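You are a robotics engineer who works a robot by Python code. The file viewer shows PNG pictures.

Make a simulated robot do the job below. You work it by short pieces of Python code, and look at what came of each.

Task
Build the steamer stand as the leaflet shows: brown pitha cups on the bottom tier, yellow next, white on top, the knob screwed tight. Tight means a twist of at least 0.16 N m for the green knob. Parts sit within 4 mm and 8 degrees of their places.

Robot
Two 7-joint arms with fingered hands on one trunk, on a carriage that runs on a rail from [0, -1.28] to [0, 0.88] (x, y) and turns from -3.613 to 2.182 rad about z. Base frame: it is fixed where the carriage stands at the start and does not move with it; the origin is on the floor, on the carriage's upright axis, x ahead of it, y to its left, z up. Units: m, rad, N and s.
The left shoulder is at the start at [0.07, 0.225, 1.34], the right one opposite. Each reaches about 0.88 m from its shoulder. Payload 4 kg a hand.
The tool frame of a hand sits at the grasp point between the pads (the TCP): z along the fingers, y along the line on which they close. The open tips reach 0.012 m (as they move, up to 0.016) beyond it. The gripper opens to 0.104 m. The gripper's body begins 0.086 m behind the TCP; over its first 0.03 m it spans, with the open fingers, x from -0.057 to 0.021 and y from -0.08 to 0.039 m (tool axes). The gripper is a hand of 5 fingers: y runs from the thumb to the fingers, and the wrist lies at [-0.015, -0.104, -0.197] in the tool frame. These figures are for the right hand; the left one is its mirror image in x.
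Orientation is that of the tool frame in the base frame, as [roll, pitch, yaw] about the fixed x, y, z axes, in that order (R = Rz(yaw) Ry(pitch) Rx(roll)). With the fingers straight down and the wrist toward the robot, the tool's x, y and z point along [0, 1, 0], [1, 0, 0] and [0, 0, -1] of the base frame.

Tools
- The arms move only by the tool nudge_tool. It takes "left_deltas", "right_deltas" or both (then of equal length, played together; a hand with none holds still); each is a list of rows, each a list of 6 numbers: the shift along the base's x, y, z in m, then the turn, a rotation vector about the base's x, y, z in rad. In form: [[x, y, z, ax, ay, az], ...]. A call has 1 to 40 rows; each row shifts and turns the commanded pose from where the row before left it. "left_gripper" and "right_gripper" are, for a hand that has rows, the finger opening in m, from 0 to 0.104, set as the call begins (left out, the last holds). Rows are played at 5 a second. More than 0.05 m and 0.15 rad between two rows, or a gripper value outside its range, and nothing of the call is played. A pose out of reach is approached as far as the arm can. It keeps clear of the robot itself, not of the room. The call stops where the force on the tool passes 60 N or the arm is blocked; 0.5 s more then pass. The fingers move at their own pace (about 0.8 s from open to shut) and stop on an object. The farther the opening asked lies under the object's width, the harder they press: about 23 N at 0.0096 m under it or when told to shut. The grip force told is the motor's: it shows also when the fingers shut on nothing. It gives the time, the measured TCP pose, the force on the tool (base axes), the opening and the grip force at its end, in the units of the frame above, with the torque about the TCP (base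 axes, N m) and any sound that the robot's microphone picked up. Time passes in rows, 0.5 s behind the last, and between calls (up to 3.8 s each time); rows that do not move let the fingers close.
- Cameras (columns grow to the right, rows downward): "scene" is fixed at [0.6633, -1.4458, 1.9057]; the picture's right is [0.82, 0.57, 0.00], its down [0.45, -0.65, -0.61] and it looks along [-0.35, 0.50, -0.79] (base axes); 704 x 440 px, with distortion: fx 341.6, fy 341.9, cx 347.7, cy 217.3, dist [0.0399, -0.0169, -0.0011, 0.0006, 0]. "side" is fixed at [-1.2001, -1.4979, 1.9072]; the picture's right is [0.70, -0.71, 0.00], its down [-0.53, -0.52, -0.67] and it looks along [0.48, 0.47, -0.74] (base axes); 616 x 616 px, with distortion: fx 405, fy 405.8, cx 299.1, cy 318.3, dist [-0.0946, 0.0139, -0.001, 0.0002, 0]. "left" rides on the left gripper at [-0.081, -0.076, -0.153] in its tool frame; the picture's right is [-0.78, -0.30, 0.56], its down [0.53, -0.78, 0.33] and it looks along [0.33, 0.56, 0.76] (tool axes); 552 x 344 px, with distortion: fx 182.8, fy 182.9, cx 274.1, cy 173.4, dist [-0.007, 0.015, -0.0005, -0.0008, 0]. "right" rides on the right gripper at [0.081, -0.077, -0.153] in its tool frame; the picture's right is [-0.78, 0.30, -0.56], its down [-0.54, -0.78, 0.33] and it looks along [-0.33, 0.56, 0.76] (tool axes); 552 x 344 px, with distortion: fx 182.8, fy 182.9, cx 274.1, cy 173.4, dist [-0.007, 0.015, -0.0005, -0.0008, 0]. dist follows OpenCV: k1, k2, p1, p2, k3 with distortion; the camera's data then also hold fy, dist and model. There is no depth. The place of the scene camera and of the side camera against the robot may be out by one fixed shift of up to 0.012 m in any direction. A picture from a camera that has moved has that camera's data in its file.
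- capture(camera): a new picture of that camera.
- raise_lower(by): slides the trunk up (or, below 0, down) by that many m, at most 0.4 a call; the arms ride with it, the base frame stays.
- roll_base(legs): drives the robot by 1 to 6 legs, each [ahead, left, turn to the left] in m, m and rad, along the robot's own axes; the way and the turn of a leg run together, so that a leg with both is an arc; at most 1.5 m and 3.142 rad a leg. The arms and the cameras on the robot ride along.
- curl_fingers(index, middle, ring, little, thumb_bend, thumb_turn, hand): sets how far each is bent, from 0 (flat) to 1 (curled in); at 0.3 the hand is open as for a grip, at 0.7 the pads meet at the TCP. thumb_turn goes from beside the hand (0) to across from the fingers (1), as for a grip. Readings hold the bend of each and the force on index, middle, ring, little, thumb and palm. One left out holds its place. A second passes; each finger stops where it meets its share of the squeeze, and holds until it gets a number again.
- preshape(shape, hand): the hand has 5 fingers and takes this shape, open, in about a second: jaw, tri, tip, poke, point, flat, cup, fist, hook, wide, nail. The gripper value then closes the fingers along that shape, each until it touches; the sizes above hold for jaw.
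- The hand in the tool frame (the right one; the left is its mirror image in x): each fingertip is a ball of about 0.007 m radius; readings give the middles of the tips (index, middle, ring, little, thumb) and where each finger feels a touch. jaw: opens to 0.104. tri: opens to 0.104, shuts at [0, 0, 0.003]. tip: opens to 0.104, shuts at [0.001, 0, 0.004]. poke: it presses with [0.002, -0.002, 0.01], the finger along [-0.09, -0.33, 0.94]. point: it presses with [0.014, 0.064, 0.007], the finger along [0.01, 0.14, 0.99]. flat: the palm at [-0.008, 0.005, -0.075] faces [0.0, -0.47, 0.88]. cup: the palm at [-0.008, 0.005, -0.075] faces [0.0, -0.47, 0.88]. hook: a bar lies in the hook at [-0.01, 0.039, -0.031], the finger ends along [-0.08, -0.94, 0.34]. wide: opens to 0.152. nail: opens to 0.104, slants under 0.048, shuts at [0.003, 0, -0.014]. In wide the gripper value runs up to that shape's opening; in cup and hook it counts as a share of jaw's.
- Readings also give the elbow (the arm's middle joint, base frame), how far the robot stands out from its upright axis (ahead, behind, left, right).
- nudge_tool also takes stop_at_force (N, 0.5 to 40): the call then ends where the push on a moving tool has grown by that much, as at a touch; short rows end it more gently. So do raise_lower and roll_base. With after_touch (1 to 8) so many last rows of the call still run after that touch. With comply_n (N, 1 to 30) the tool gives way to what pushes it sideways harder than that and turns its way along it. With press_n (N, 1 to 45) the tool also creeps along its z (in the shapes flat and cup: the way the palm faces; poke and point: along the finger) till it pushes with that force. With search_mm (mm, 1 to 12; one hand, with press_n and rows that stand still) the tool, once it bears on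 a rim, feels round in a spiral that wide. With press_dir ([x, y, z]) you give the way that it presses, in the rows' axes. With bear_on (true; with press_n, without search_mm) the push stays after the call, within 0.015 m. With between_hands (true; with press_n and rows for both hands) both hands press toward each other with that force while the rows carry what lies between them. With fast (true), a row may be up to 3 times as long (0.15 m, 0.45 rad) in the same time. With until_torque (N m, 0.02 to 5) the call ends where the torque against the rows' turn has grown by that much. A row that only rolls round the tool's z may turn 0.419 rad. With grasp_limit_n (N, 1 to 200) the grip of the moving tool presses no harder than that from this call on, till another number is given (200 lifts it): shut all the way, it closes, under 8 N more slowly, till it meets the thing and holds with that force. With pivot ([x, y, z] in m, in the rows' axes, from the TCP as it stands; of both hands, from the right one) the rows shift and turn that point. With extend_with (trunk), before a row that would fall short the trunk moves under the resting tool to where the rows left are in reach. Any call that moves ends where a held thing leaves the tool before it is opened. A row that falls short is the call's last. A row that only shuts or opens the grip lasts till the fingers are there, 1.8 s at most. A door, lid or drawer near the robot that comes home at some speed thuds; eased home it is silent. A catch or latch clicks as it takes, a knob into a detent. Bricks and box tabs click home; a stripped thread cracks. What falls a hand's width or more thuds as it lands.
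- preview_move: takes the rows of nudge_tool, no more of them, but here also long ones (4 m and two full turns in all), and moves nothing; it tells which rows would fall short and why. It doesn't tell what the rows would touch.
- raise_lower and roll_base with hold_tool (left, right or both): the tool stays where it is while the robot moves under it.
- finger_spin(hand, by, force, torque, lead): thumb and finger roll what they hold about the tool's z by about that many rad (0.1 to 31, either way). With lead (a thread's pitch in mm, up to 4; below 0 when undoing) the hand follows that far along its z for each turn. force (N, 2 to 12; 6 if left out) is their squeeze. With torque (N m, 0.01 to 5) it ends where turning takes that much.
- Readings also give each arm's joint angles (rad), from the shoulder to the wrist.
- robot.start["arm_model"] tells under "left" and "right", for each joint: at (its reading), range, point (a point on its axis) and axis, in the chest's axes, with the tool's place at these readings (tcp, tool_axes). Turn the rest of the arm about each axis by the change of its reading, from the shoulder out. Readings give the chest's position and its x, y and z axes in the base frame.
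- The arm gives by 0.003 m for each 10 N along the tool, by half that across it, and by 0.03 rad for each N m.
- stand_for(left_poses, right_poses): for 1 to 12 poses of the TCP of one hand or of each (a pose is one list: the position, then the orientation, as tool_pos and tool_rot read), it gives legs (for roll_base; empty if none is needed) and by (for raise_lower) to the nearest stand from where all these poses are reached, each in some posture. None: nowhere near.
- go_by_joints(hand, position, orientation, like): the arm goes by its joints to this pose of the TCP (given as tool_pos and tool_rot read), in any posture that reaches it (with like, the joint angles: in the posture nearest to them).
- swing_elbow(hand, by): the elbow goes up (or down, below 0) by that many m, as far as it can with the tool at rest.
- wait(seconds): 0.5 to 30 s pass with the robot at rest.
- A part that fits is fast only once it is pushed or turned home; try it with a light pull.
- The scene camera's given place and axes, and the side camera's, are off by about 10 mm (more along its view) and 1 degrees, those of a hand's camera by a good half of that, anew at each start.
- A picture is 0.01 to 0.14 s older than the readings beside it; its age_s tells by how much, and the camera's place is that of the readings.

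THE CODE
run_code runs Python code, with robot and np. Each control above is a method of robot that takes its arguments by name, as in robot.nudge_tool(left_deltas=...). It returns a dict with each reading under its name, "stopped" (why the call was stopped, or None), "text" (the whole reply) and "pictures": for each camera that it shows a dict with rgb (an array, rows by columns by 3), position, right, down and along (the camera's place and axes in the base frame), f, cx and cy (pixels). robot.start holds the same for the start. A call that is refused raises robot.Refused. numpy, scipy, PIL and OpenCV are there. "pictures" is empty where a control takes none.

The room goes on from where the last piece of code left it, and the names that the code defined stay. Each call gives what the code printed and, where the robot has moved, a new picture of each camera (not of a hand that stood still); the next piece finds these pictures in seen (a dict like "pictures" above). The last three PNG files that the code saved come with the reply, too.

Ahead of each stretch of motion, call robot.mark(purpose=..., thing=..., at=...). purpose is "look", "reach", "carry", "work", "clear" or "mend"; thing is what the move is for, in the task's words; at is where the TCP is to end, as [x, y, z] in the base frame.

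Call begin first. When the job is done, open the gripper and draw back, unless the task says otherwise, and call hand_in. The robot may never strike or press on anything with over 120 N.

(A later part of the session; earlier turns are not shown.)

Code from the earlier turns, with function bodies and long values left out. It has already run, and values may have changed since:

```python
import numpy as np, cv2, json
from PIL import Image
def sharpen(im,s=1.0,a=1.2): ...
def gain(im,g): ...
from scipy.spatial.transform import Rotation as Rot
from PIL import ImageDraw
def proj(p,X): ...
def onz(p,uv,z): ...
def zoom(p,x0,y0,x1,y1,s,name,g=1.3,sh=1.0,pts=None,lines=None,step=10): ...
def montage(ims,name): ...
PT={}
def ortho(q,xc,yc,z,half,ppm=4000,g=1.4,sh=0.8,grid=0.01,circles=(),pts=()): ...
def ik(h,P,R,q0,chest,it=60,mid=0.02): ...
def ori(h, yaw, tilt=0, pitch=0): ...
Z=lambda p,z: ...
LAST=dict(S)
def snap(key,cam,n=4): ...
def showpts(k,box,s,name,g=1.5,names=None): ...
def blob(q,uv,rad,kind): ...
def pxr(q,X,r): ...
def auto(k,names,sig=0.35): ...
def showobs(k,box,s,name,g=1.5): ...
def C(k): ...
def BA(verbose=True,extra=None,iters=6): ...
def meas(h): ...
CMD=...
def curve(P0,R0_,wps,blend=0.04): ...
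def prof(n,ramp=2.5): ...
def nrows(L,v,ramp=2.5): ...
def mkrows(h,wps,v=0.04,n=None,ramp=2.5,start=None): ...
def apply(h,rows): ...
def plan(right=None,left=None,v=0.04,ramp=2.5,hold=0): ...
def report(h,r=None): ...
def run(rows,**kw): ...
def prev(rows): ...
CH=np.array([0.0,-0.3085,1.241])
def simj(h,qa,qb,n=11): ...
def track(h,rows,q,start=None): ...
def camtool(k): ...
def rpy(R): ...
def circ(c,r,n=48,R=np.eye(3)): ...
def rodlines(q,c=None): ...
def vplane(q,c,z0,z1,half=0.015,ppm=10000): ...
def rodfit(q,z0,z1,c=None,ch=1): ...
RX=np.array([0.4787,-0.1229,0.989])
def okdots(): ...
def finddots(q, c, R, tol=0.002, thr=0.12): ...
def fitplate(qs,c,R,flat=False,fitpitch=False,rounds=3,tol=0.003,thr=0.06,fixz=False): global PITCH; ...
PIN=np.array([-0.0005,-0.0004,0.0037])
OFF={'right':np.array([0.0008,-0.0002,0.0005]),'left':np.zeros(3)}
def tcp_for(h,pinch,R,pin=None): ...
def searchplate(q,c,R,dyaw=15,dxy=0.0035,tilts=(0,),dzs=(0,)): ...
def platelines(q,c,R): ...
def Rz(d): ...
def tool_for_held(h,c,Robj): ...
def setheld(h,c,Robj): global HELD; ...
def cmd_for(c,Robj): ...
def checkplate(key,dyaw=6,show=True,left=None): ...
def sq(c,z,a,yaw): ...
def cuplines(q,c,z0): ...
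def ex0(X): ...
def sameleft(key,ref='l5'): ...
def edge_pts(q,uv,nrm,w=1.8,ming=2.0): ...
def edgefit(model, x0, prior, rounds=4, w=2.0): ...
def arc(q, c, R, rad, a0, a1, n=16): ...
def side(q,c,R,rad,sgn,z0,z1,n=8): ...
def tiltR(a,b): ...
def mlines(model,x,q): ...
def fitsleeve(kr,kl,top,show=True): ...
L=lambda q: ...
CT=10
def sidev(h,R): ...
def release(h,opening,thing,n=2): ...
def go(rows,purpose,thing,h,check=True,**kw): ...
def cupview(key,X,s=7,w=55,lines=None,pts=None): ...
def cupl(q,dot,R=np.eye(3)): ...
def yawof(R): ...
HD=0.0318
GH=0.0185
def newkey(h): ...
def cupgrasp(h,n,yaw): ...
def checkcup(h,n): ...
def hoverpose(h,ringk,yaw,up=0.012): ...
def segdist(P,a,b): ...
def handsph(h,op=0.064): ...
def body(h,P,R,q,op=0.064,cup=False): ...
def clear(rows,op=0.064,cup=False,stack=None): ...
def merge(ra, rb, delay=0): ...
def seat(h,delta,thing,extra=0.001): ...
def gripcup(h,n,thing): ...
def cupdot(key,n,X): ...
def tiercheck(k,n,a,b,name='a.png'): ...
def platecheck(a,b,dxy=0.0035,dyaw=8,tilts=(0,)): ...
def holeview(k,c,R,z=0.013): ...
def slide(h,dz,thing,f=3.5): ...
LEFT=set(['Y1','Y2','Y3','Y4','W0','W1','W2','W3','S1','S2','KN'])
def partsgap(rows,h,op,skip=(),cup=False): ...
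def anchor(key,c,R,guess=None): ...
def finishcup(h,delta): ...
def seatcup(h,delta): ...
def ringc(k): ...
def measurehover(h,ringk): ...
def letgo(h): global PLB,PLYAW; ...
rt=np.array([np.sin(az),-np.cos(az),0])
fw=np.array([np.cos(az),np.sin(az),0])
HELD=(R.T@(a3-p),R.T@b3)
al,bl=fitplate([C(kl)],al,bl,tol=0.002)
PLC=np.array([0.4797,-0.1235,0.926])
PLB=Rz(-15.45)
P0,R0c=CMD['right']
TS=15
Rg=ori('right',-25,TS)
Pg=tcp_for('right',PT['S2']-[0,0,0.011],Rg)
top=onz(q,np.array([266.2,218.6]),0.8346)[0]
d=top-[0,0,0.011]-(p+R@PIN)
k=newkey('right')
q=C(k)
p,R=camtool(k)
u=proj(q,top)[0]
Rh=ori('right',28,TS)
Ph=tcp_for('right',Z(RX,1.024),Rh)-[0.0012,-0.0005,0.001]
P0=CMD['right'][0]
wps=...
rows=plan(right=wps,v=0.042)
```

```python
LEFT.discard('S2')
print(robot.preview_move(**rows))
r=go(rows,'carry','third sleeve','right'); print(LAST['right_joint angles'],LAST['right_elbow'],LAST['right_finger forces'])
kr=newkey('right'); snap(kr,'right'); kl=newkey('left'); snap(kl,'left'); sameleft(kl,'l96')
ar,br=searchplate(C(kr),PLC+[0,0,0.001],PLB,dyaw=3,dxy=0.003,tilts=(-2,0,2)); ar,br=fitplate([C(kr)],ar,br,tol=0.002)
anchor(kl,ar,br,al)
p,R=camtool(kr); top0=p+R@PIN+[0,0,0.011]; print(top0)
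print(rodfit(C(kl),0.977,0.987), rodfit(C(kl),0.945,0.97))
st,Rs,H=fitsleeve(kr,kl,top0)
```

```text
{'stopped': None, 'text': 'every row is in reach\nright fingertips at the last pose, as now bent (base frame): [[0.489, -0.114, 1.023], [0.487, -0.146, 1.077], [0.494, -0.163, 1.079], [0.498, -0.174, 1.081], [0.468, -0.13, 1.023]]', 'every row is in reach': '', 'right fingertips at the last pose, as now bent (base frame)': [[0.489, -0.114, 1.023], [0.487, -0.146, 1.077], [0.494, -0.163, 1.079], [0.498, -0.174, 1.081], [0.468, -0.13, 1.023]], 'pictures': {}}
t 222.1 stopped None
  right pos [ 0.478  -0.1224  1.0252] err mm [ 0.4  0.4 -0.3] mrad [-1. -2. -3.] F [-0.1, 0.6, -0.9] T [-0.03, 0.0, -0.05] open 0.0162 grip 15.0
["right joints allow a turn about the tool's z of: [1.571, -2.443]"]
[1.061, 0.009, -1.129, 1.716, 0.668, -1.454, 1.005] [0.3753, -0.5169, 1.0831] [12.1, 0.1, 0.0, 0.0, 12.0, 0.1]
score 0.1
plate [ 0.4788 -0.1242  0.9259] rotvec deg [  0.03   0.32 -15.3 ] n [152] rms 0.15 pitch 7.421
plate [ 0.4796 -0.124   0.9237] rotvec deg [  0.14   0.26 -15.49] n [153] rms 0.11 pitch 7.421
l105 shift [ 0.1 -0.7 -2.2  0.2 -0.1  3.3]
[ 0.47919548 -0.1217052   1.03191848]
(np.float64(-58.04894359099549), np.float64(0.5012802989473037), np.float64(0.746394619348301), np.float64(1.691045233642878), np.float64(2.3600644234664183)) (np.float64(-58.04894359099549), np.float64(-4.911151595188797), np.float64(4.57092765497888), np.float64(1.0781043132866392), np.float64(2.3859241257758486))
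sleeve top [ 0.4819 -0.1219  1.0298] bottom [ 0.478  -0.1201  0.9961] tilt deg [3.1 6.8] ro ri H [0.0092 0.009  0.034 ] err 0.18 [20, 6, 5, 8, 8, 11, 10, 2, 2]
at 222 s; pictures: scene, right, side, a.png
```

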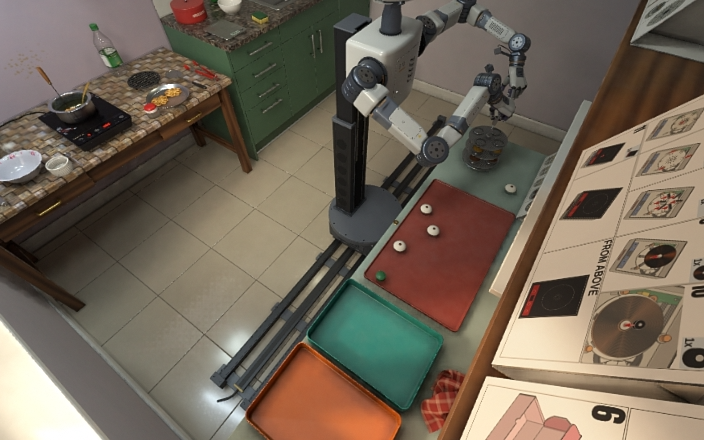

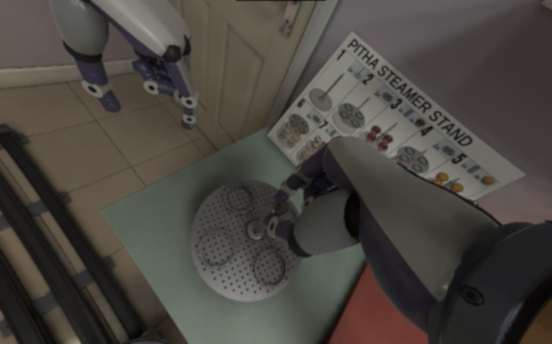

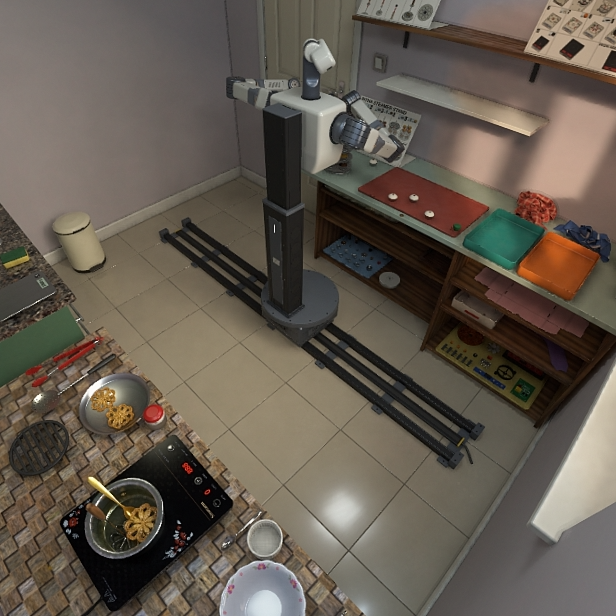

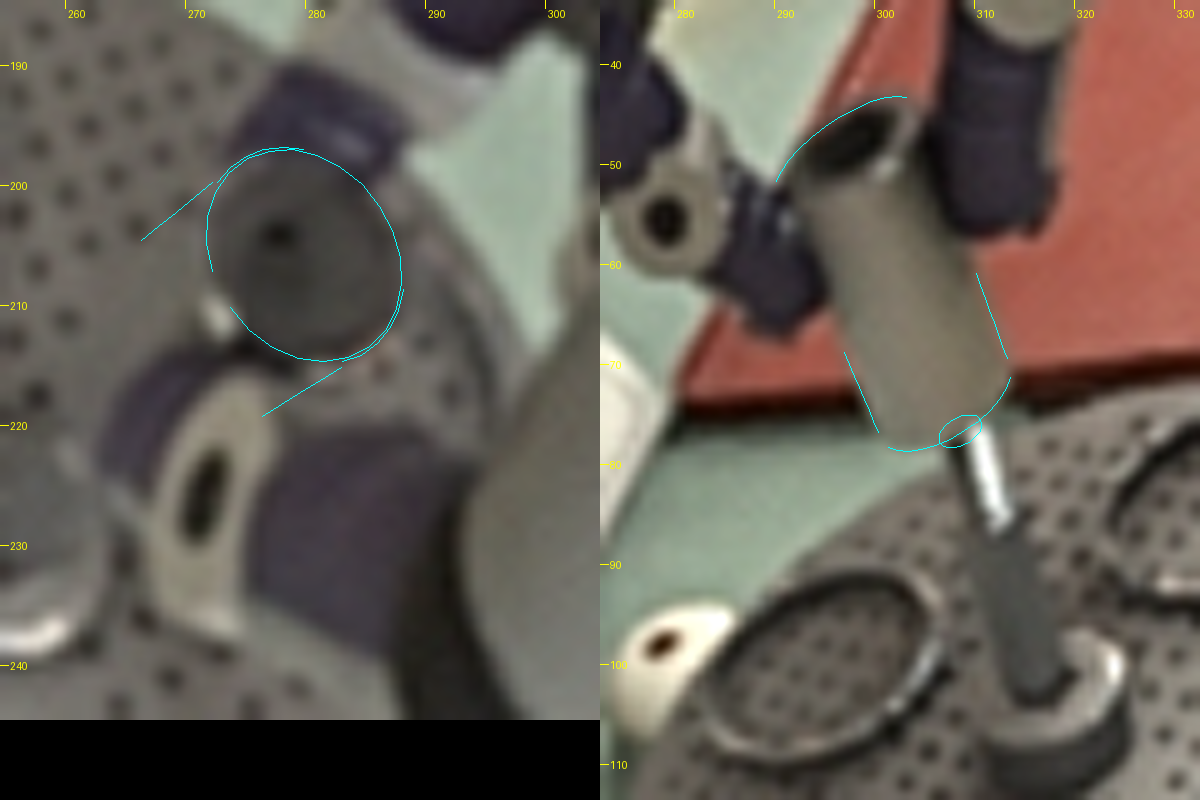

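```python
def vimg(k,c,z0,z1,half=0.02,ppm=10000,g=1.8,marks=(0,)):
    im,az,u=vplane(C(k),c,z0,z1,half,ppm); I=Image.fromarray(gain(sharpen(im,6,0.8),g)); D=ImageDraw.Draw(I)
    for zz in np.arange(np.ceil(z0*200)/200,z1,0.005):
        v=(z1-zz)*ppm; D.line([0,v,10,v],fill=(255,255,0)); D.text((12,v-5),'%.3f'%zz,fill=(255,255,0))
    for m in marks: D.line([(half+m)*ppm,0,(half+m)*ppm,I.height],fill=(0,255,255))
    for uu in np.arange(-half,half,0.005): D.line([(half+uu)*ppm,0,(half+uu)*ppm,10],fill=(255,255,0))
    return I,az
I1,az1=vimg(kl,RX,0.93,1.04,marks=(-0.0093,0,0.0093)); I2,az2=vimg(kr,RX,0.93,1.06,marks=(-0.0093,0,0.0093)); print(az1,az2,C(kr)['position'],C(kl)['position'])
q=C(kr)
montage([I1,I2,zoom(q,245,185,300,245,14,None,g=2.6,sh=1.5)],'a.png')
print(rodfit(C(kl),0.995,1.0), rodfit(C(kl),1.002,1.007))
```

```text
-58.04894359099549 -1.1405935596769479 [ 0.39541593 -0.12124184  1.18819756] [0.35429457 0.07656926 1.15649849]
(np.float64(-58.04894359099549), np.float64(-11.137718038749542), np.float64(7.289390259854843), np.float64(1.5903971587224484), np.float64(0.943371431119288)) (np.float64(-58.04894359099549), np.float64(-36.65064684878543), np.float64(0.31500098802958276), np.float64(5.796642866185166), np.float64(0.5648453800125115))
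at 222 s; pictures: a.png
```

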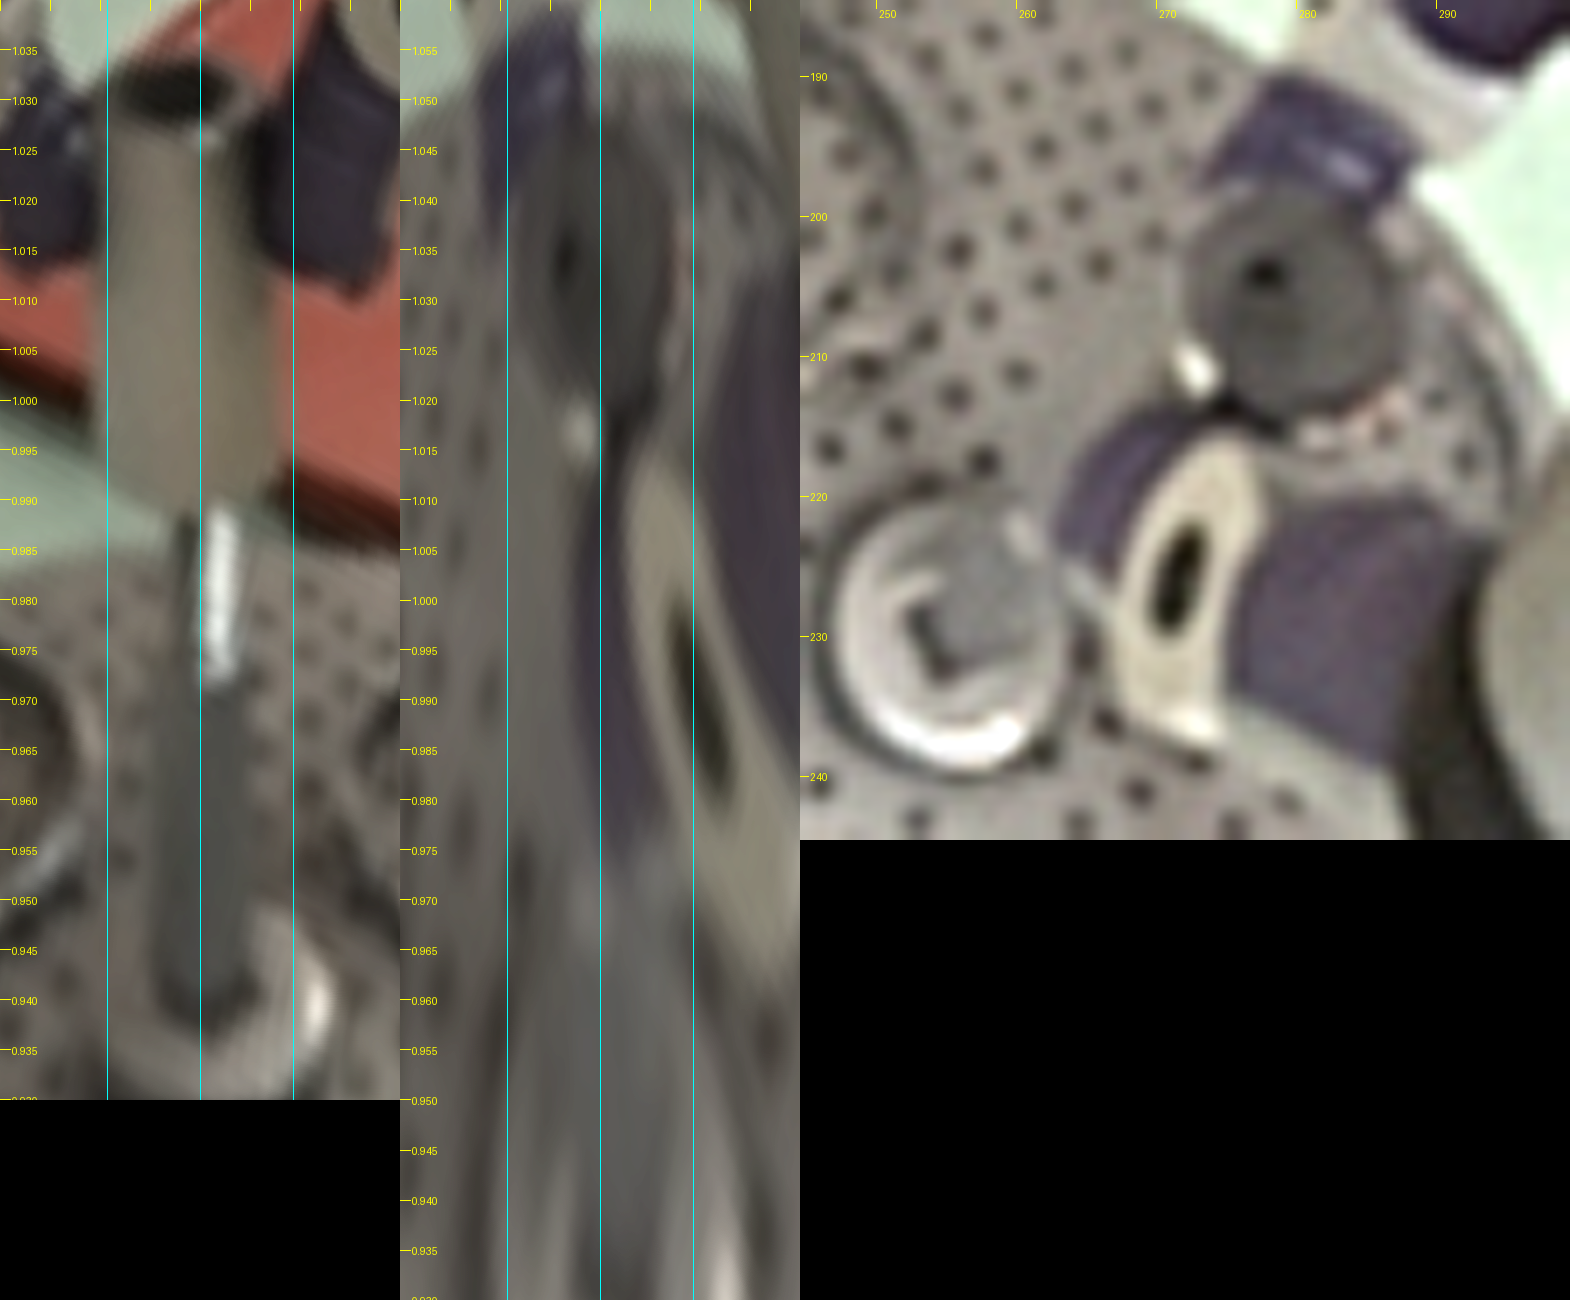

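```python
foot=Z(RX,0.996)-0.0019*rt-0.0008*fw; topc=Z(RX,1.031)-0.0028*rt+0.0004*fw
rod=Z(RX,0)+0.0005*rt+0.0010*fw
ax=(topc-foot)/np.linalg.norm(topc-foot); Rs=Rot.from_rotvec(np.cross([0,0,1],ax)).as_matrix()
setheld('right',foot,Rs)
a_=cmd_for(Z(rod,0.993),np.eye(3)); b_=cmd_for(Z(rod,0.9375),np.eye(3))
rows={'right_deltas':mkrows('right',[a_],n=2,ramp=1)+mkrows('right',[b_],n=12,ramp=0.5,start=a_)}
r=go(rows,'carry','third sleeve','right',check=False,stop_at_force=2.5)
P,R=meas('right'); print('foot now',P-[0.0004,0.0004,-0.0003]-OFF['right']*0+R@HELD[0],LAST['right_finger forces'])
kl=newkey('left'); snap(kl,'left'); sameleft(kl,'l105'); kr=newkey('right'); snap(kr,'right')
I1,az1=vimg(kl,RX,0.92,1.02,marks=(-0.0088,0.0005,0.0098)); montage([I1,zoom(C(kr),245,175,305,245,12,None,g=2.2,sh=1.2)],'a.png')
```

```text
t 224.1 stopped stopped in row 7 (right hand): the force on the tool changed by as much as was asked; the commanded pose now lies on the row's line, as far along as the tool got
  right pos [ 0.4767 -0.125   1.0061] err mm [ 1.4  0.2 39.2] mrad [ 3.  2. -2.] F [-0.1, 0.5, 1.0] T [-0.03, -0.01, 0.01] open 0.0164 grip 14.7
["right joints allow a turn about the tool's z of: [1.571, -2.443]", "stopped in row 7 (right hand): the force on the tool changed by as much as was asked; the commanded pose now lies on the row's line, as far along as the tool got"]
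foot now [ 0.47974384 -0.12415985  0.9769887 ] [12.4, 0.1, 0.1, 0.0, 12.2, 0.1]
at 224 s; pictures: scene, right, side, a.png
```

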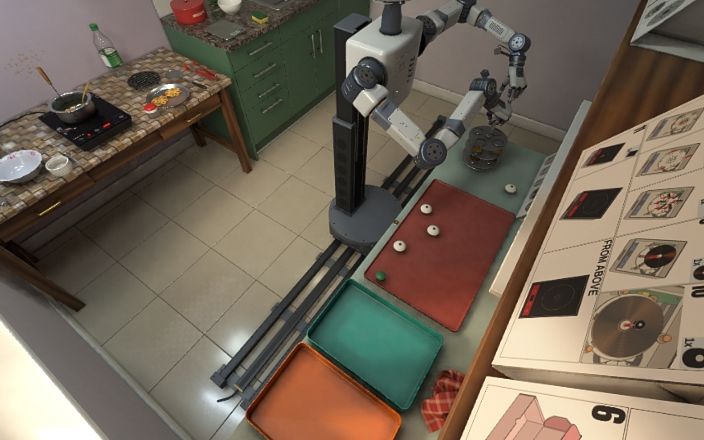

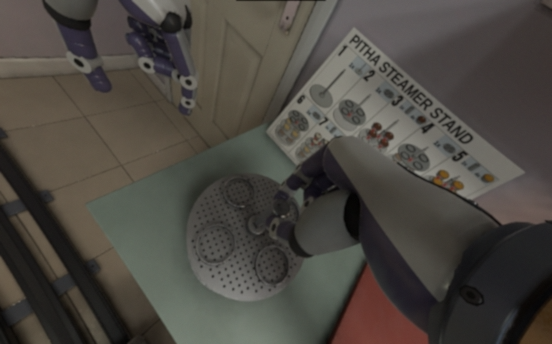

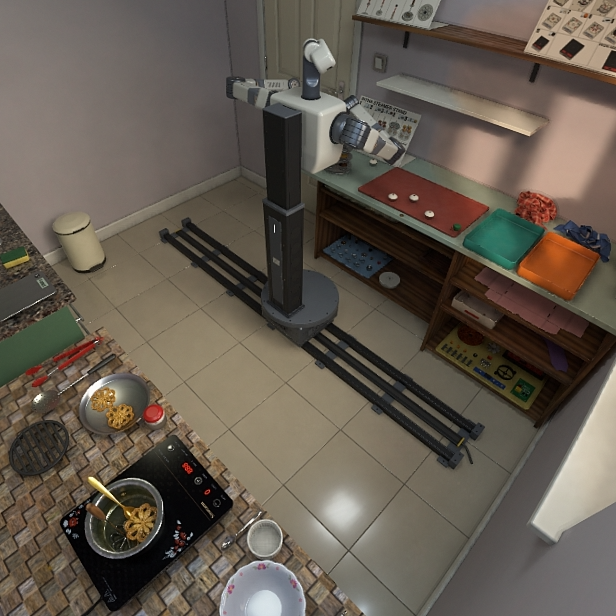

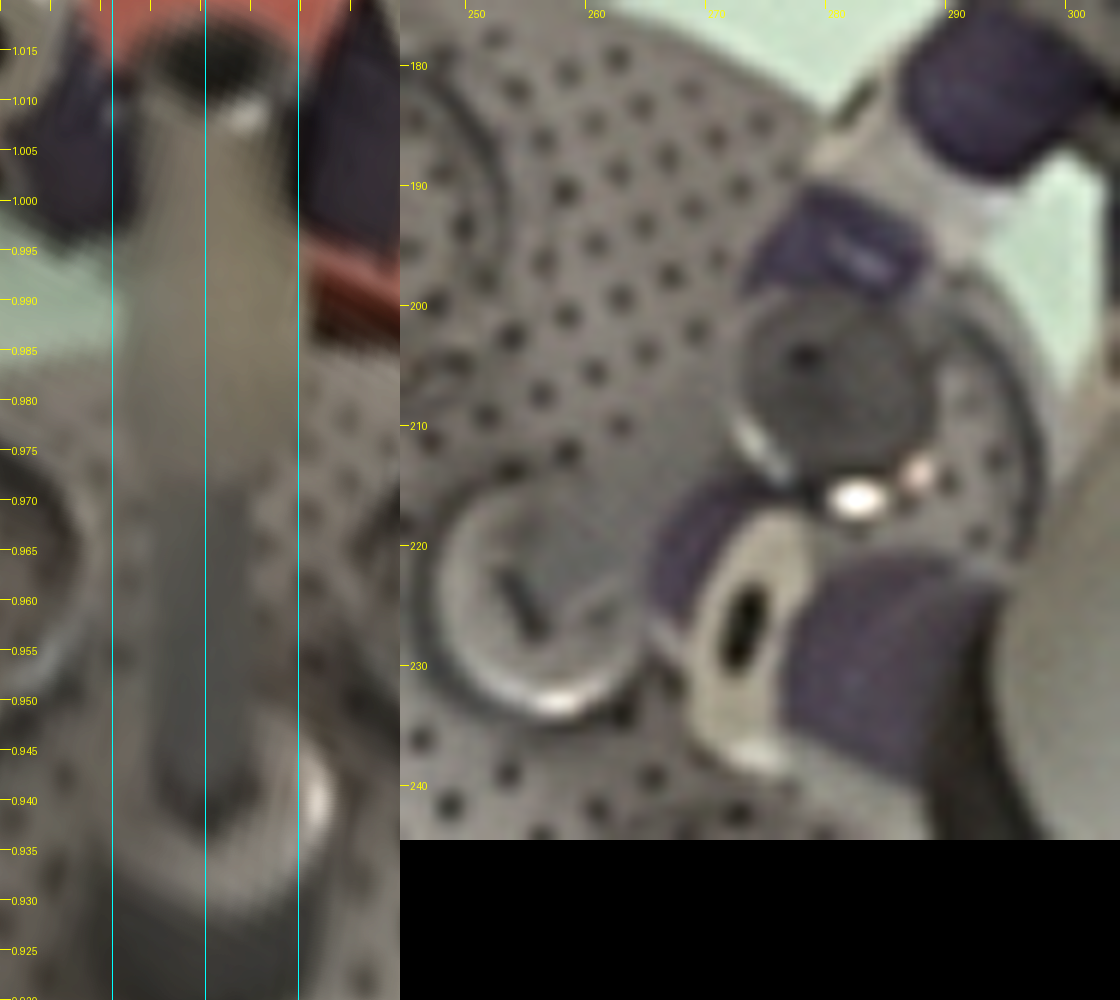

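```python
ar,br=searchplate(C(kr),PLC+[0,0,0.001],PLB,dyaw=3,dxy=0.003,tilts=(-2,0,2)); ar,br=fitplate([C(kr)],ar,br,tol=0.002)
anchor(kl,ar,br,al)
print(rodfit(C(kl),0.945,0.968), rodfit(C(kl),0.986,0.993))
ql,qr=C(kl),C(kr)
I1,az1=vimg(kl,RX,0.96,1.025,half=0.016,ppm=16000,g=2.2,marks=())
def model(x):
    c=x[:3]; R=tiltR(x[3],x[4]); ro=x[5]; H=0.035
    return [arc(qr,c,R,ro,50,310,24),side(ql,c,R,ro,1,-H+0.008,-0.019),side(ql,c,R,ro,-1,-H+0.008,-0.019),arc(ql,c,R,0.0062,0,340,20)]
x,e,n=edgefit(model,np.r_[0.479,-0.125,1.0135,0,0,0.0093],np.array([0.004]*3+[0.02]*2+[0.0003])); print(x.round(4),np.degrees(x[3:5]),e,n)
u=proj(qr,x[:3])[0]; v=proj(ql,x[:3]-0.02*np.array([0,0,1]))[0]
montage([I1,zoom(qr,u[0]-25,u[1]-20,u[0]+20,u[1]+30,12,None,g=2.2,lines=mlines(model,x,qr)),zoom(ql,v[0]-20,v[1]-25,v[0]+20,v[1]+35,14,None,g=2.0,lines=mlines(model,x,ql))],'a.png')
for nm,X in (('top',x[:3]),('foot',x[:3]-0.035*tiltR(x[3],x[4])[:,2]),('plate',ar)): print(nm,((X-RX)@rt*1000).round(2),((X-RX)@fw*1000).round(2))
```

```text
score 0.107
plate [ 0.4783 -0.1232  0.9267] rotvec deg [  0.11   0.35 -15.39] n [149] rms 0.12 pitch 7.421
plate [ 0.4789 -0.1244  0.9261] rotvec deg [-1.000e-02  2.300e-01 -1.536e+01] n [147] rms 0.12 pitch 7.421
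l106 shift [-0.3  0.8 -1.   0.5 -0.3 -0.3]
(np.float64(-58.08439334298853), np.float64(-4.671950365532538), np.float64(4.673221638966547), np.float64(0.897488497842723), np.float64(1.7345247001538777)) (np.float64(-58.08439334298853), np.float64(-8.646478780366015), np.float64(11.113529835709768), np.float64(1.176573365237236), np.float64(0.8085956526609582))
[ 0.4784 -0.1244  1.0133 -0.0356 -0.0054  0.0096] [-2.03858457 -0.31073313] 0.22478745989464866 [22, 8, 5, 18]
top 1.01 1.11
foot 1.5 2.27
plate 0.53 0.01
at 224 s; pictures: a.png
```

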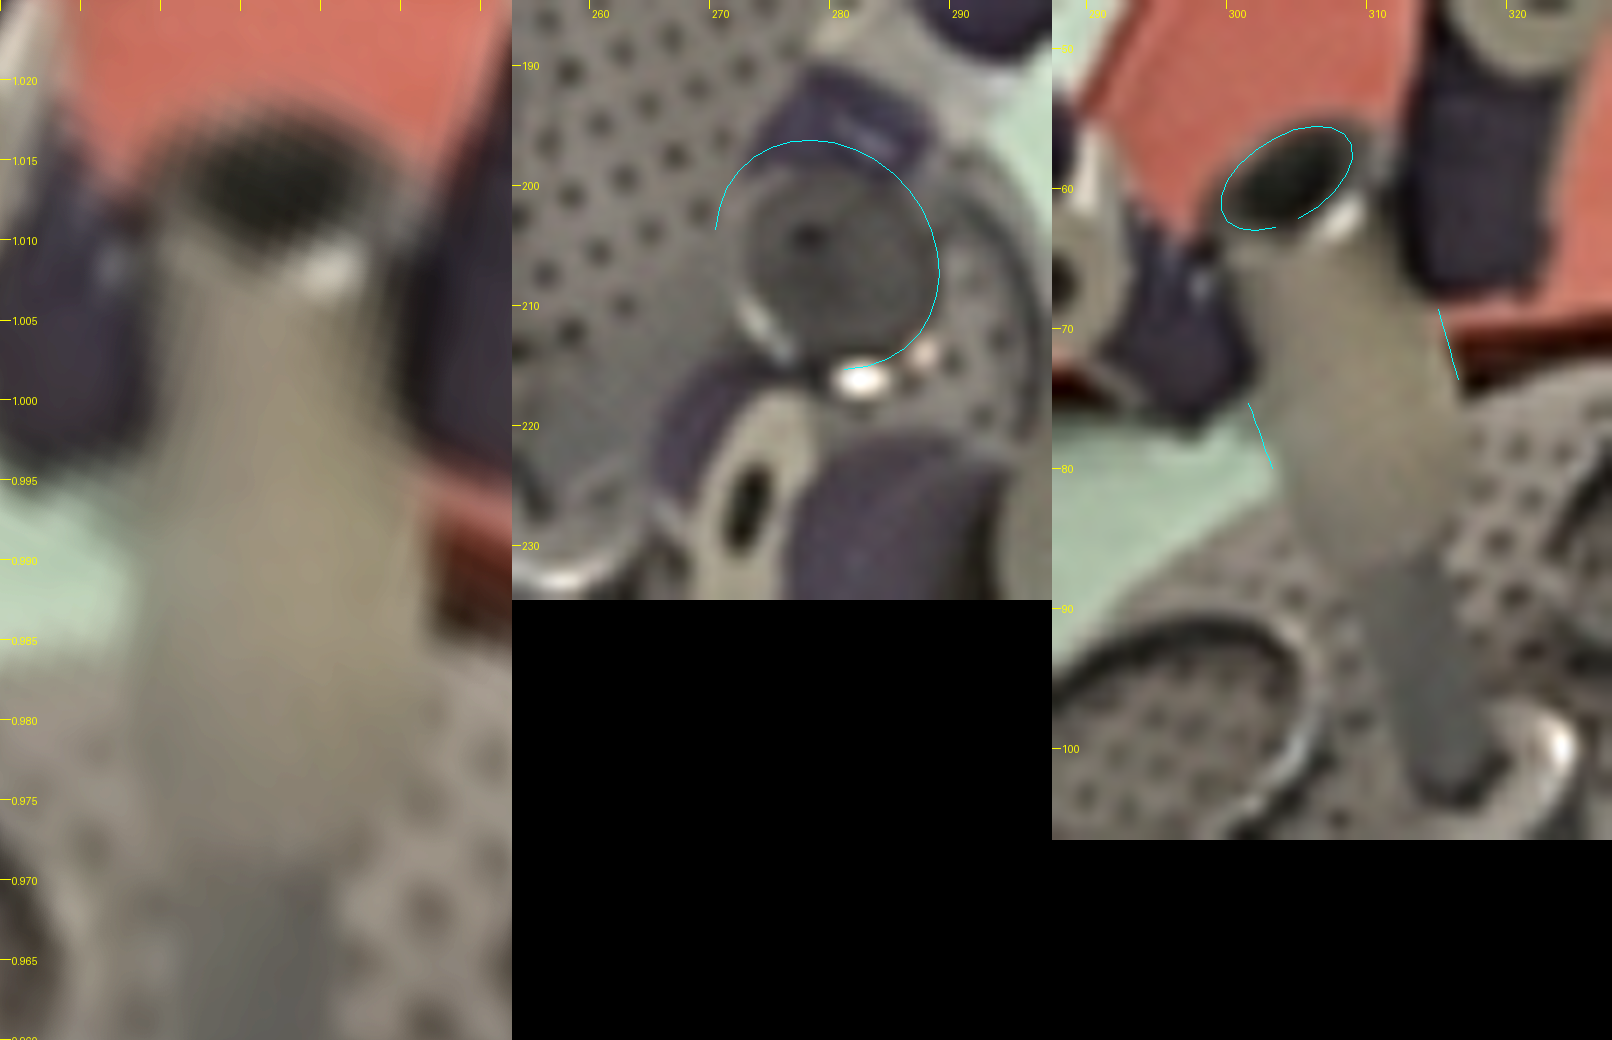

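```python
CMD['right']=[np.r_[b_[0][:2],meas('right')[0][2]],b_[1]]
sh=-0.0014*rt-0.0013*fw
rows={'right_deltas':[[sh[0],sh[1],0.0012,0,0,0]]+[[0,0,-0.042/10,0,0,0]]*10}
P0,R0c=CMD['right'][0].copy(),CMD['right'][1].copy()
r=go(rows,'carry','third sleeve','right',check=False,stop_at_force=3.0)
if r.get('stopped'): CMD['right']=[np.r_[P0[:2]+sh[:2],meas('right')[0][2]],R0c]
P,R=meas('right'); print('foot now',P+R@HELD[0],LAST['right_finger forces'])
kl=newkey('left'); snap(kl,'left'); sameleft(kl,'l106'); kr=newkey('right'); snap(kr,'right')
I1,az1=vimg(kl,RX,0.92,1.02,marks=(-0.0093,0.0,0.0093)); montage([I1,zoom(C(kr),245,175,305,245,12,None,g=2.2,sh=1.2)],'a.png')
```

```text
t 226.9 stopped stopped in row 11 (right hand): the force on the tool changed by as much as was asked; the commanded pose now lies on the row's line, as far along as the tool got
  right pos [ 0.4785 -0.124   0.971 ] err mm [ 2.7 -0.7  5.7] mrad [ 3.  2. -2.] F [0.4, 0.7, 1.6] T [-0.03, 0.05, 0.02] open 0.0166 grip 15.3
["right joints allow a turn about the tool's z of: [1.571, -2.443]", "stopped in row 11 (right hand): the force on the tool changed by as much as was asked; the commanded pose now lies on the row's line, as far along as the tool got"]
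foot now [ 0.48194384 -0.12275985  0.9415887 ] [12.4, 0.0, 0.1, 0.0, 12.4, 0.1]
at 227 s; pictures: scene, right, side, a.png
```

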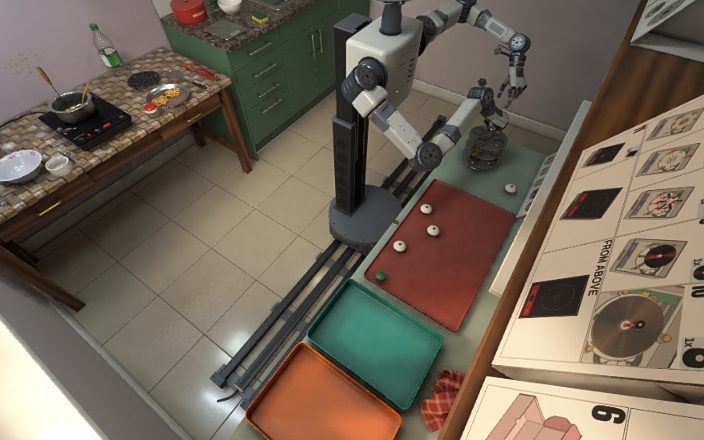

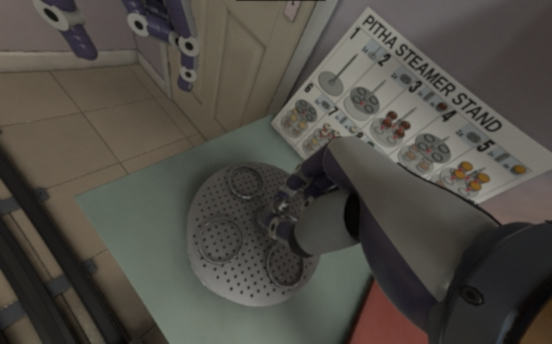

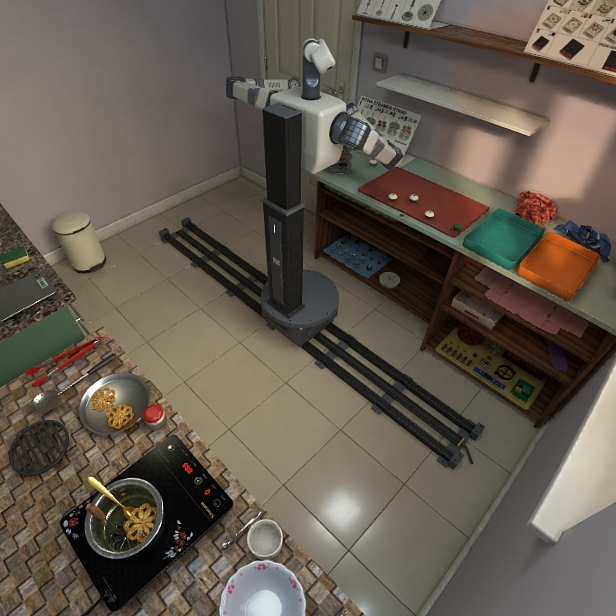

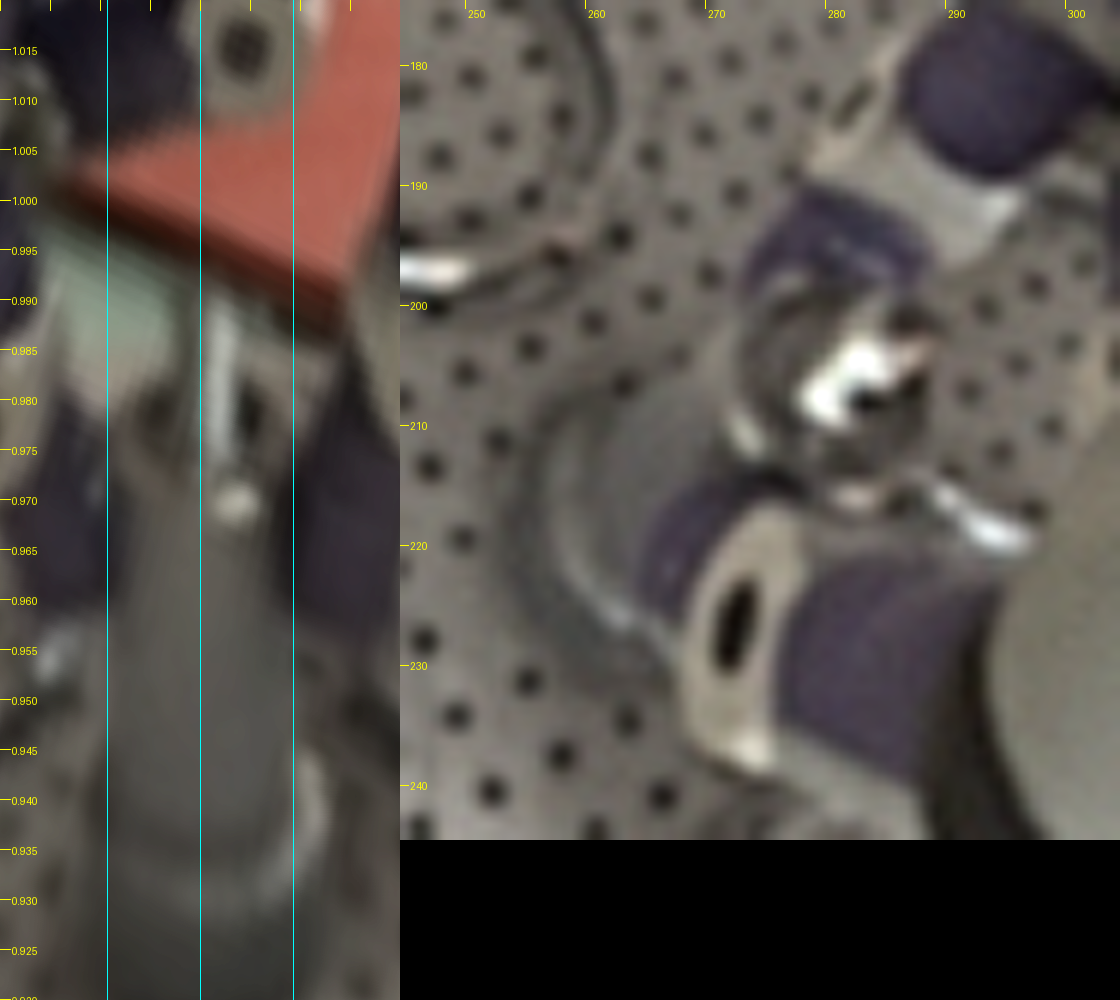

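```python
release('right',0.04,'third sleeve')
kr=newkey('right'); snap(kr,'right'); kl=newkey('left'); snap(kl,'left'); sameleft(kl,'l106')
I1,az1=vimg(kl,RX,0.92,1.02,marks=(-0.0093,0.0,0.0093)); montage([I1,zoom(C(kr),245,175,305,245,12,None,g=2.2,sh=1.2)],'a.png')
print(GH,HD)
A=handsph('right',0.064); q0=np.array(LAST['right_joint angles'])
def gaps(P,R,others):
    W=P+A[:,:3]@R.T; dr=np.hypot(*(W[:,:2]-RX[:2]).T)
    g1=(np.hypot(np.maximum(dr-0.0095,0),np.maximum(W[:,2]-0.977,0))-A[:,3]).min(); g2=(np.hypot(np.maximum(dr-0.003,0),np.maximum(W[:,2]-0.991,0))-A[:,3]).min()
    out={}
    for o in others:
        dr=np.hypot(*(W[:,:2]-ringc(o)[:2]).T); out[o]=round(float((np.hypot(np.maximum(dr-0.025,0),np.maximum(W[:,2]-0.954,0))-A[:,3]).min()*1000))
    return round(min(g1,g2)*1000),out
for rk in 'LFNR':
    for yw in range(-30,100,15):
        R=ori('right',yw,CT); P=tcp_for('right',ringc(rk)+[0,0,HD-GH],R); q,e,er,m,el=ik('right',P,R,q0,CH,it=40)
        print(rk,yw,gaps(P,R,[o for o in 'LFNR' if o!=rk]),'ik',round(e,3),round(m,2),el.round(2))
```

```text
t 228.6 stopped None
  right pos [ 0.478  -0.126   0.9709] err mm [ 2.2 -2.7 -0.1] mrad [ 3.  2. -2.] F [0.3, -0.1, -0.1] T [0.03, -0.01, -0.01] open 0.0402 grip 0.2
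["right joints allow a turn about the tool's z of: [1.571, -2.443]"]
0.0185 0.0318
L -30 (-10, {'F': 5, 'N': 26, 'R': 25}) ik 0.007 0.01 [ 0.35 -0.39  1.12]
L -15 (-5, {'F': 11, 'N': 14, 'R': 28}) ik 0.0 0.1 [ 0.36 -0.41  1.11]
L 0 (-4, {'F': 10, 'N': 4, 'R': 36}) ik 0.0 0.18 [ 0.37 -0.44  1.11]
L 15 (7, {'F': 12, 'N': -2, 'R': 40}) ik 0.0 0.26 [ 0.37 -0.46  1.1 ]
L 30 (7, {'F': 14, 'N': -3, 'R': 42}) ik 0.0 0.31 [ 0.38 -0.48  1.1 ]
L 45 (-2, {'F': 18, 'N': 1, 'R': 33}) ik 0.0 0.33 [ 0.38 -0.49  1.11]
L 60 (-9, {'F': 26, 'N': 10, 'R': 28}) ik 0.0 0.33 [ 0.38 -0.49  1.11]
L 75 (-11, {'F': 15, 'N': 21, 'R': 26}) ik 0.0 0.3 [ 0.38 -0.48  1.12]
L 90 (-2, {'F': 5, 'N': 31, 'R': 30}) ik 0.0 0.22 [ 0.38 -0.45  1.13]
F -30 (-8, {'L': 11, 'N': 27, 'R': 26}) ik 0.0 0.19 [ 0.37 -0.44  1.11]
F -15 (-10, {'L': 22, 'N': 26, 'R': 14}) ik 0.0 0.28 [ 0.37 -0.47  1.1 ]
F 0 (-1, {'L': 32, 'N': 30, 'R': 4}) ik 0.0 0.36 [ 0.38 -0.5   1.09]
F 15 (10, {'L': 42, 'N': 38, 'R': -2}) ik 0.0 0.43 [ 0.38 -0.52  1.09]
F 30 (21, {'L': 51, 'N': 48, 'R': -3}) ik 0.0 0.47 [ 0.38 -0.54  1.09]
F 45 (31, {'L': 41, 'N': 60, 'R': 1}) ik 0.0 0.49 [ 0.38 -0.54  1.1 ]
F 60 (40, {'L': 31, 'N': 70, 'R': 10}) ik 0.0 0.48 [ 0.38 -0.54  1.11]
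F 75 (48, {'L': 21, 'N': 79, 'R': 21}) ik 0.0 0.43 [ 0.39 -0.53  1.11]
F 90 (39, {'L': 9, 'N': 69, 'R': 31}) ik 0.0 0.36 [ 0.39 -0.5   1.13]
N -30 (-3, {'L': 32, 'F': 29, 'R': 5}) ik 0.0 0.02 [ 0.35 -0.42  1.09]
N -15 (-11, {'L': 21, 'F': 25, 'R': 11}) ik 0.0 0.15 [ 0.36 -0.44  1.08]
N 0 (-10, {'L': 9, 'F': 27, 'R': 10}) ik 0.0 0.28 [ 0.37 -0.47  1.08]
N 15 (3, {'L': -1, 'F': 34, 'R': 12}) ik 0.0 0.36 [ 0.37 -0.5   1.08]
N 30 (-2, {'L': -6, 'F': 36, 'R': 14}) ik 0.0 0.42 [ 0.37 -0.52  1.08]
N 45 (-6, {'L': -3, 'F': 28, 'R': 18}) ik 0.0 0.46 [ 0.37 -0.53  1.08]
N 60 (-10, {'L': 6, 'F': 26, 'R': 26}) ik 0.0 0.47 [ 0.37 -0.54  1.09]
N 75 (-5, {'L': 11, 'F': 29, 'R': 15}) ik 0.0 0.46 [ 0.38 -0.53  1.1 ]
N 90 (-6, {'L': 10, 'F': 36, 'R': 5}) ik 0.0 0.42 [ 0.38 -0.52  1.11]
R -30 (39, {'L': 70, 'F': 32, 'N': 11}) ik 0.0 0.03 [ 0.36 -0.48  1.08]
R -15 (48, {'L': 79, 'F': 21, 'N': 22}) ik 0.0 0.19 [ 0.37 -0.51  1.08]
R 0 (40, {'L': 69, 'F': 9, 'N': 32}) ik 0.0 0.36 [ 0.37 -0.54  1.08]
R 15 (30, {'L': 59, 'F': -1, 'N': 42}) ik 0.0 0.54 [ 0.37 -0.56  1.07]
R 30 (20, {'L': 48, 'F': -6, 'N': 51}) ik 0.0 0.6 [ 0.36 -0.58  1.07]
R 45 (10, {'L': 37, 'F': -3, 'N': 41}) ik 0.0 0.63 [ 0.36 -0.59  1.08]
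R 60 (-3, {'L': 29, 'F': 6, 'N': 31}) ik 0.0 0.64 [ 0.37 -0.59  1.09]
R 75 (-11, {'L': 25, 'F': 11, 'N': 21}) ik 0.0 0.61 [ 0.37 -0.59  1.1 ]
R 90 (-10, {'L': 27, 'F': 10, 'N': 9}) ik 0.0 0.56 [ 0.38 -0.57  1.1 ]
at 229 s; pictures: scene, right, side, a.png
```

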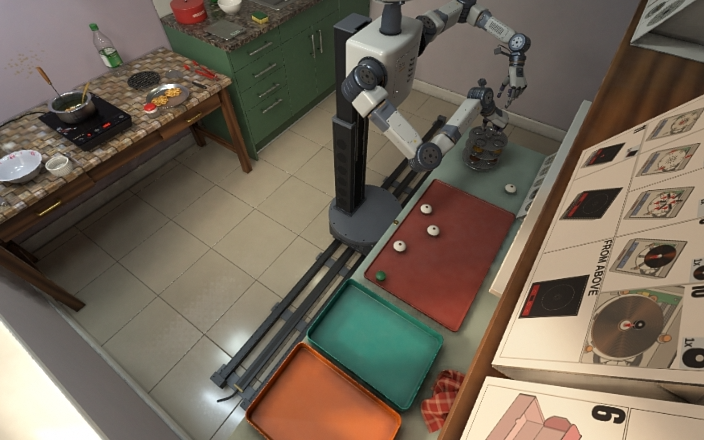

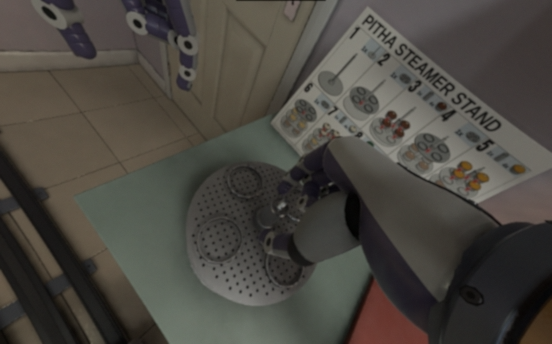

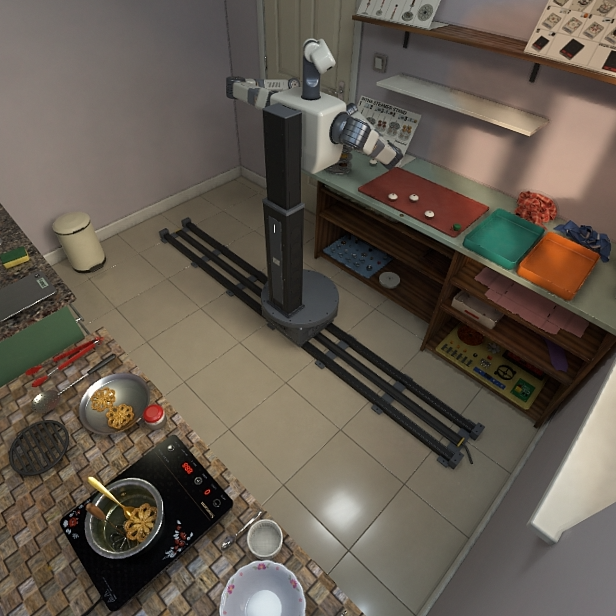

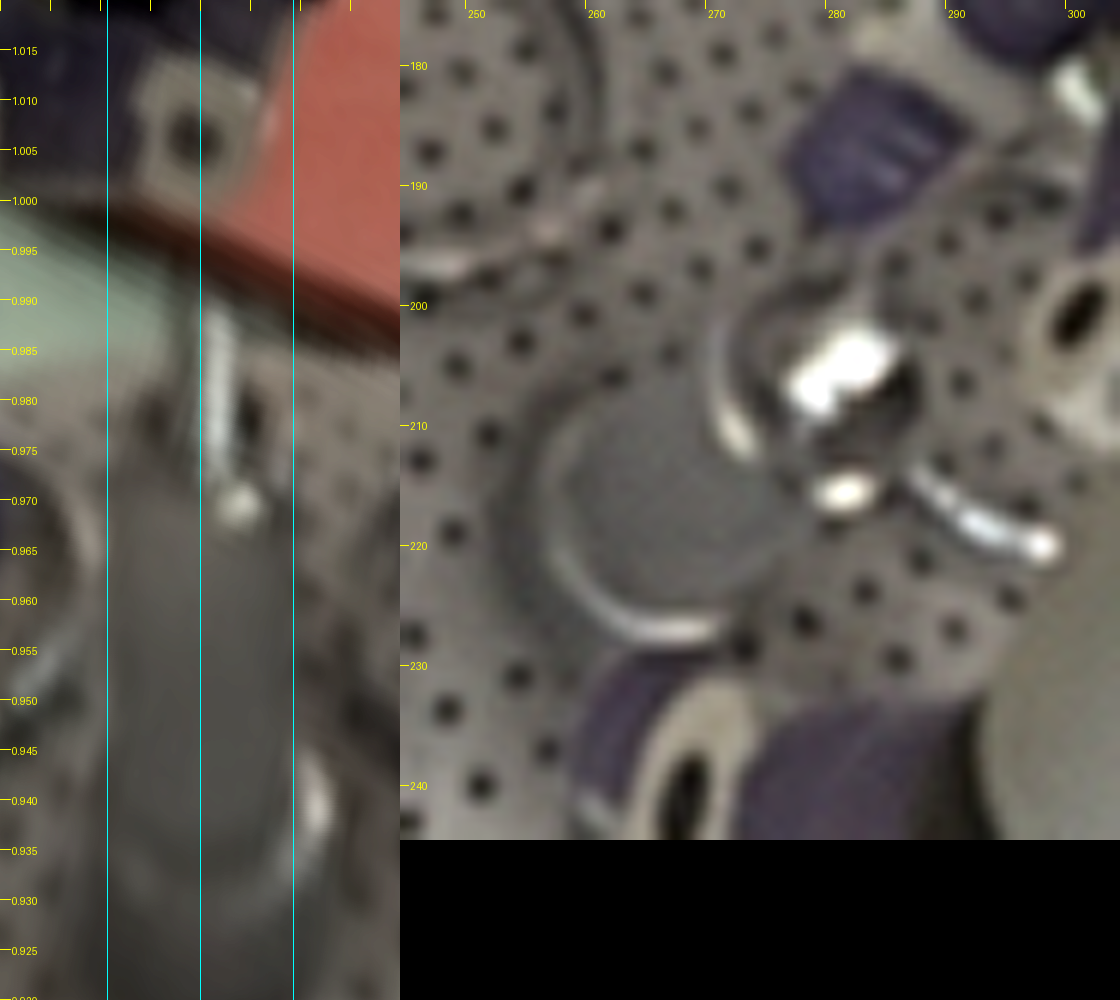

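```python
PLACED=[]
def stackgap(rows,h,op,cup=False,skip=()):
    P,R=CMD[h]; q=np.array(LAST[h+'_joint angles']); best={}
    for i,w in enumerate(rows[h+'_deltas']):
        for f in (0.5,0.5):
            P=P+f*np.array(w[:3]); R=Rot.from_rotvec(f*np.array(w[3:])).as_matrix()@R; q=ik(h,P,R,q,CH,it=6)[0]; B=body(h,P,R,q,op,False)
            if cup: B=np.r_[B,[np.r_[P+R@[0,0,0.004]+[0.017*np.cos(a),0.017*np.sin(a),-0.002],0.009] for a in np.arange(8)*np.pi/4]]
            for nm,c_,rr,top in [('plate',RX,0.083,0.930),('sleeve',RX,0.0095,0.977),('tip',RX,0.003,0.992)]+[(o,ringc(o),0.025,0.958) for o in PLACED if o not in skip]:
                d=(np.hypot(np.maximum(np.hypot(*(B[:,:2]-c_[:2]).T)-rr,0),np.maximum(B[:,2]-top,0))-B[:,3]).min()
                if d<best.get(nm,(9,))[0]: best[nm]=(round(float(d),3),i)
            best['maxx']=max(best.get('maxx',0),round(float((B[:,0]+B[:,3]).max()),3))
    print('  stack gap',best,'rows',len(rows[h+'_deltas']))
Pg,Rg=cupgrasp('right','W0',22)
P0,R0c=CMD['right']
wps=[(P0+0.02*sidev('right',R0c)+[0,0,0.035],R0c,0.02),(np.array([0.60,-0.225,0.99]),Rg,0.06),(Pg+[0,0,0.07],Rg,0.04),(Pg,Rg)]
rows=plan(right=wps,v=0.035); stackgap(rows,'right',0.064); clear(rows); print(robot.preview_move(**rows)['text'][:60])
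montage([ortho(C(k),0.658,-0.239,0.8297,0.09,2500,circles=[(0.6583,-0.2392,0.0245)]) for k in ['sc4',kl]],'a.png')
```

```text
stack gap {'plate': (0.032, 0), 'sleeve': (0.019, 0), 'tip': (0.015, 0), 'maxx': 0.718} rows 14
  right rod gap 0.014 row 0 part 9 | end gap 0.096 | min joint margin 0.44 end q [ 0.9  0.1 -1.1  1.   0.7 -0.8  0.5] elbow [ 0.35 -0.54  1.04]
  arm-arm gap 0.117 row 0 of 14
every row is in reach
right fingertips at the last pose, as
at 229 s; pictures: scene, side, a.png
```

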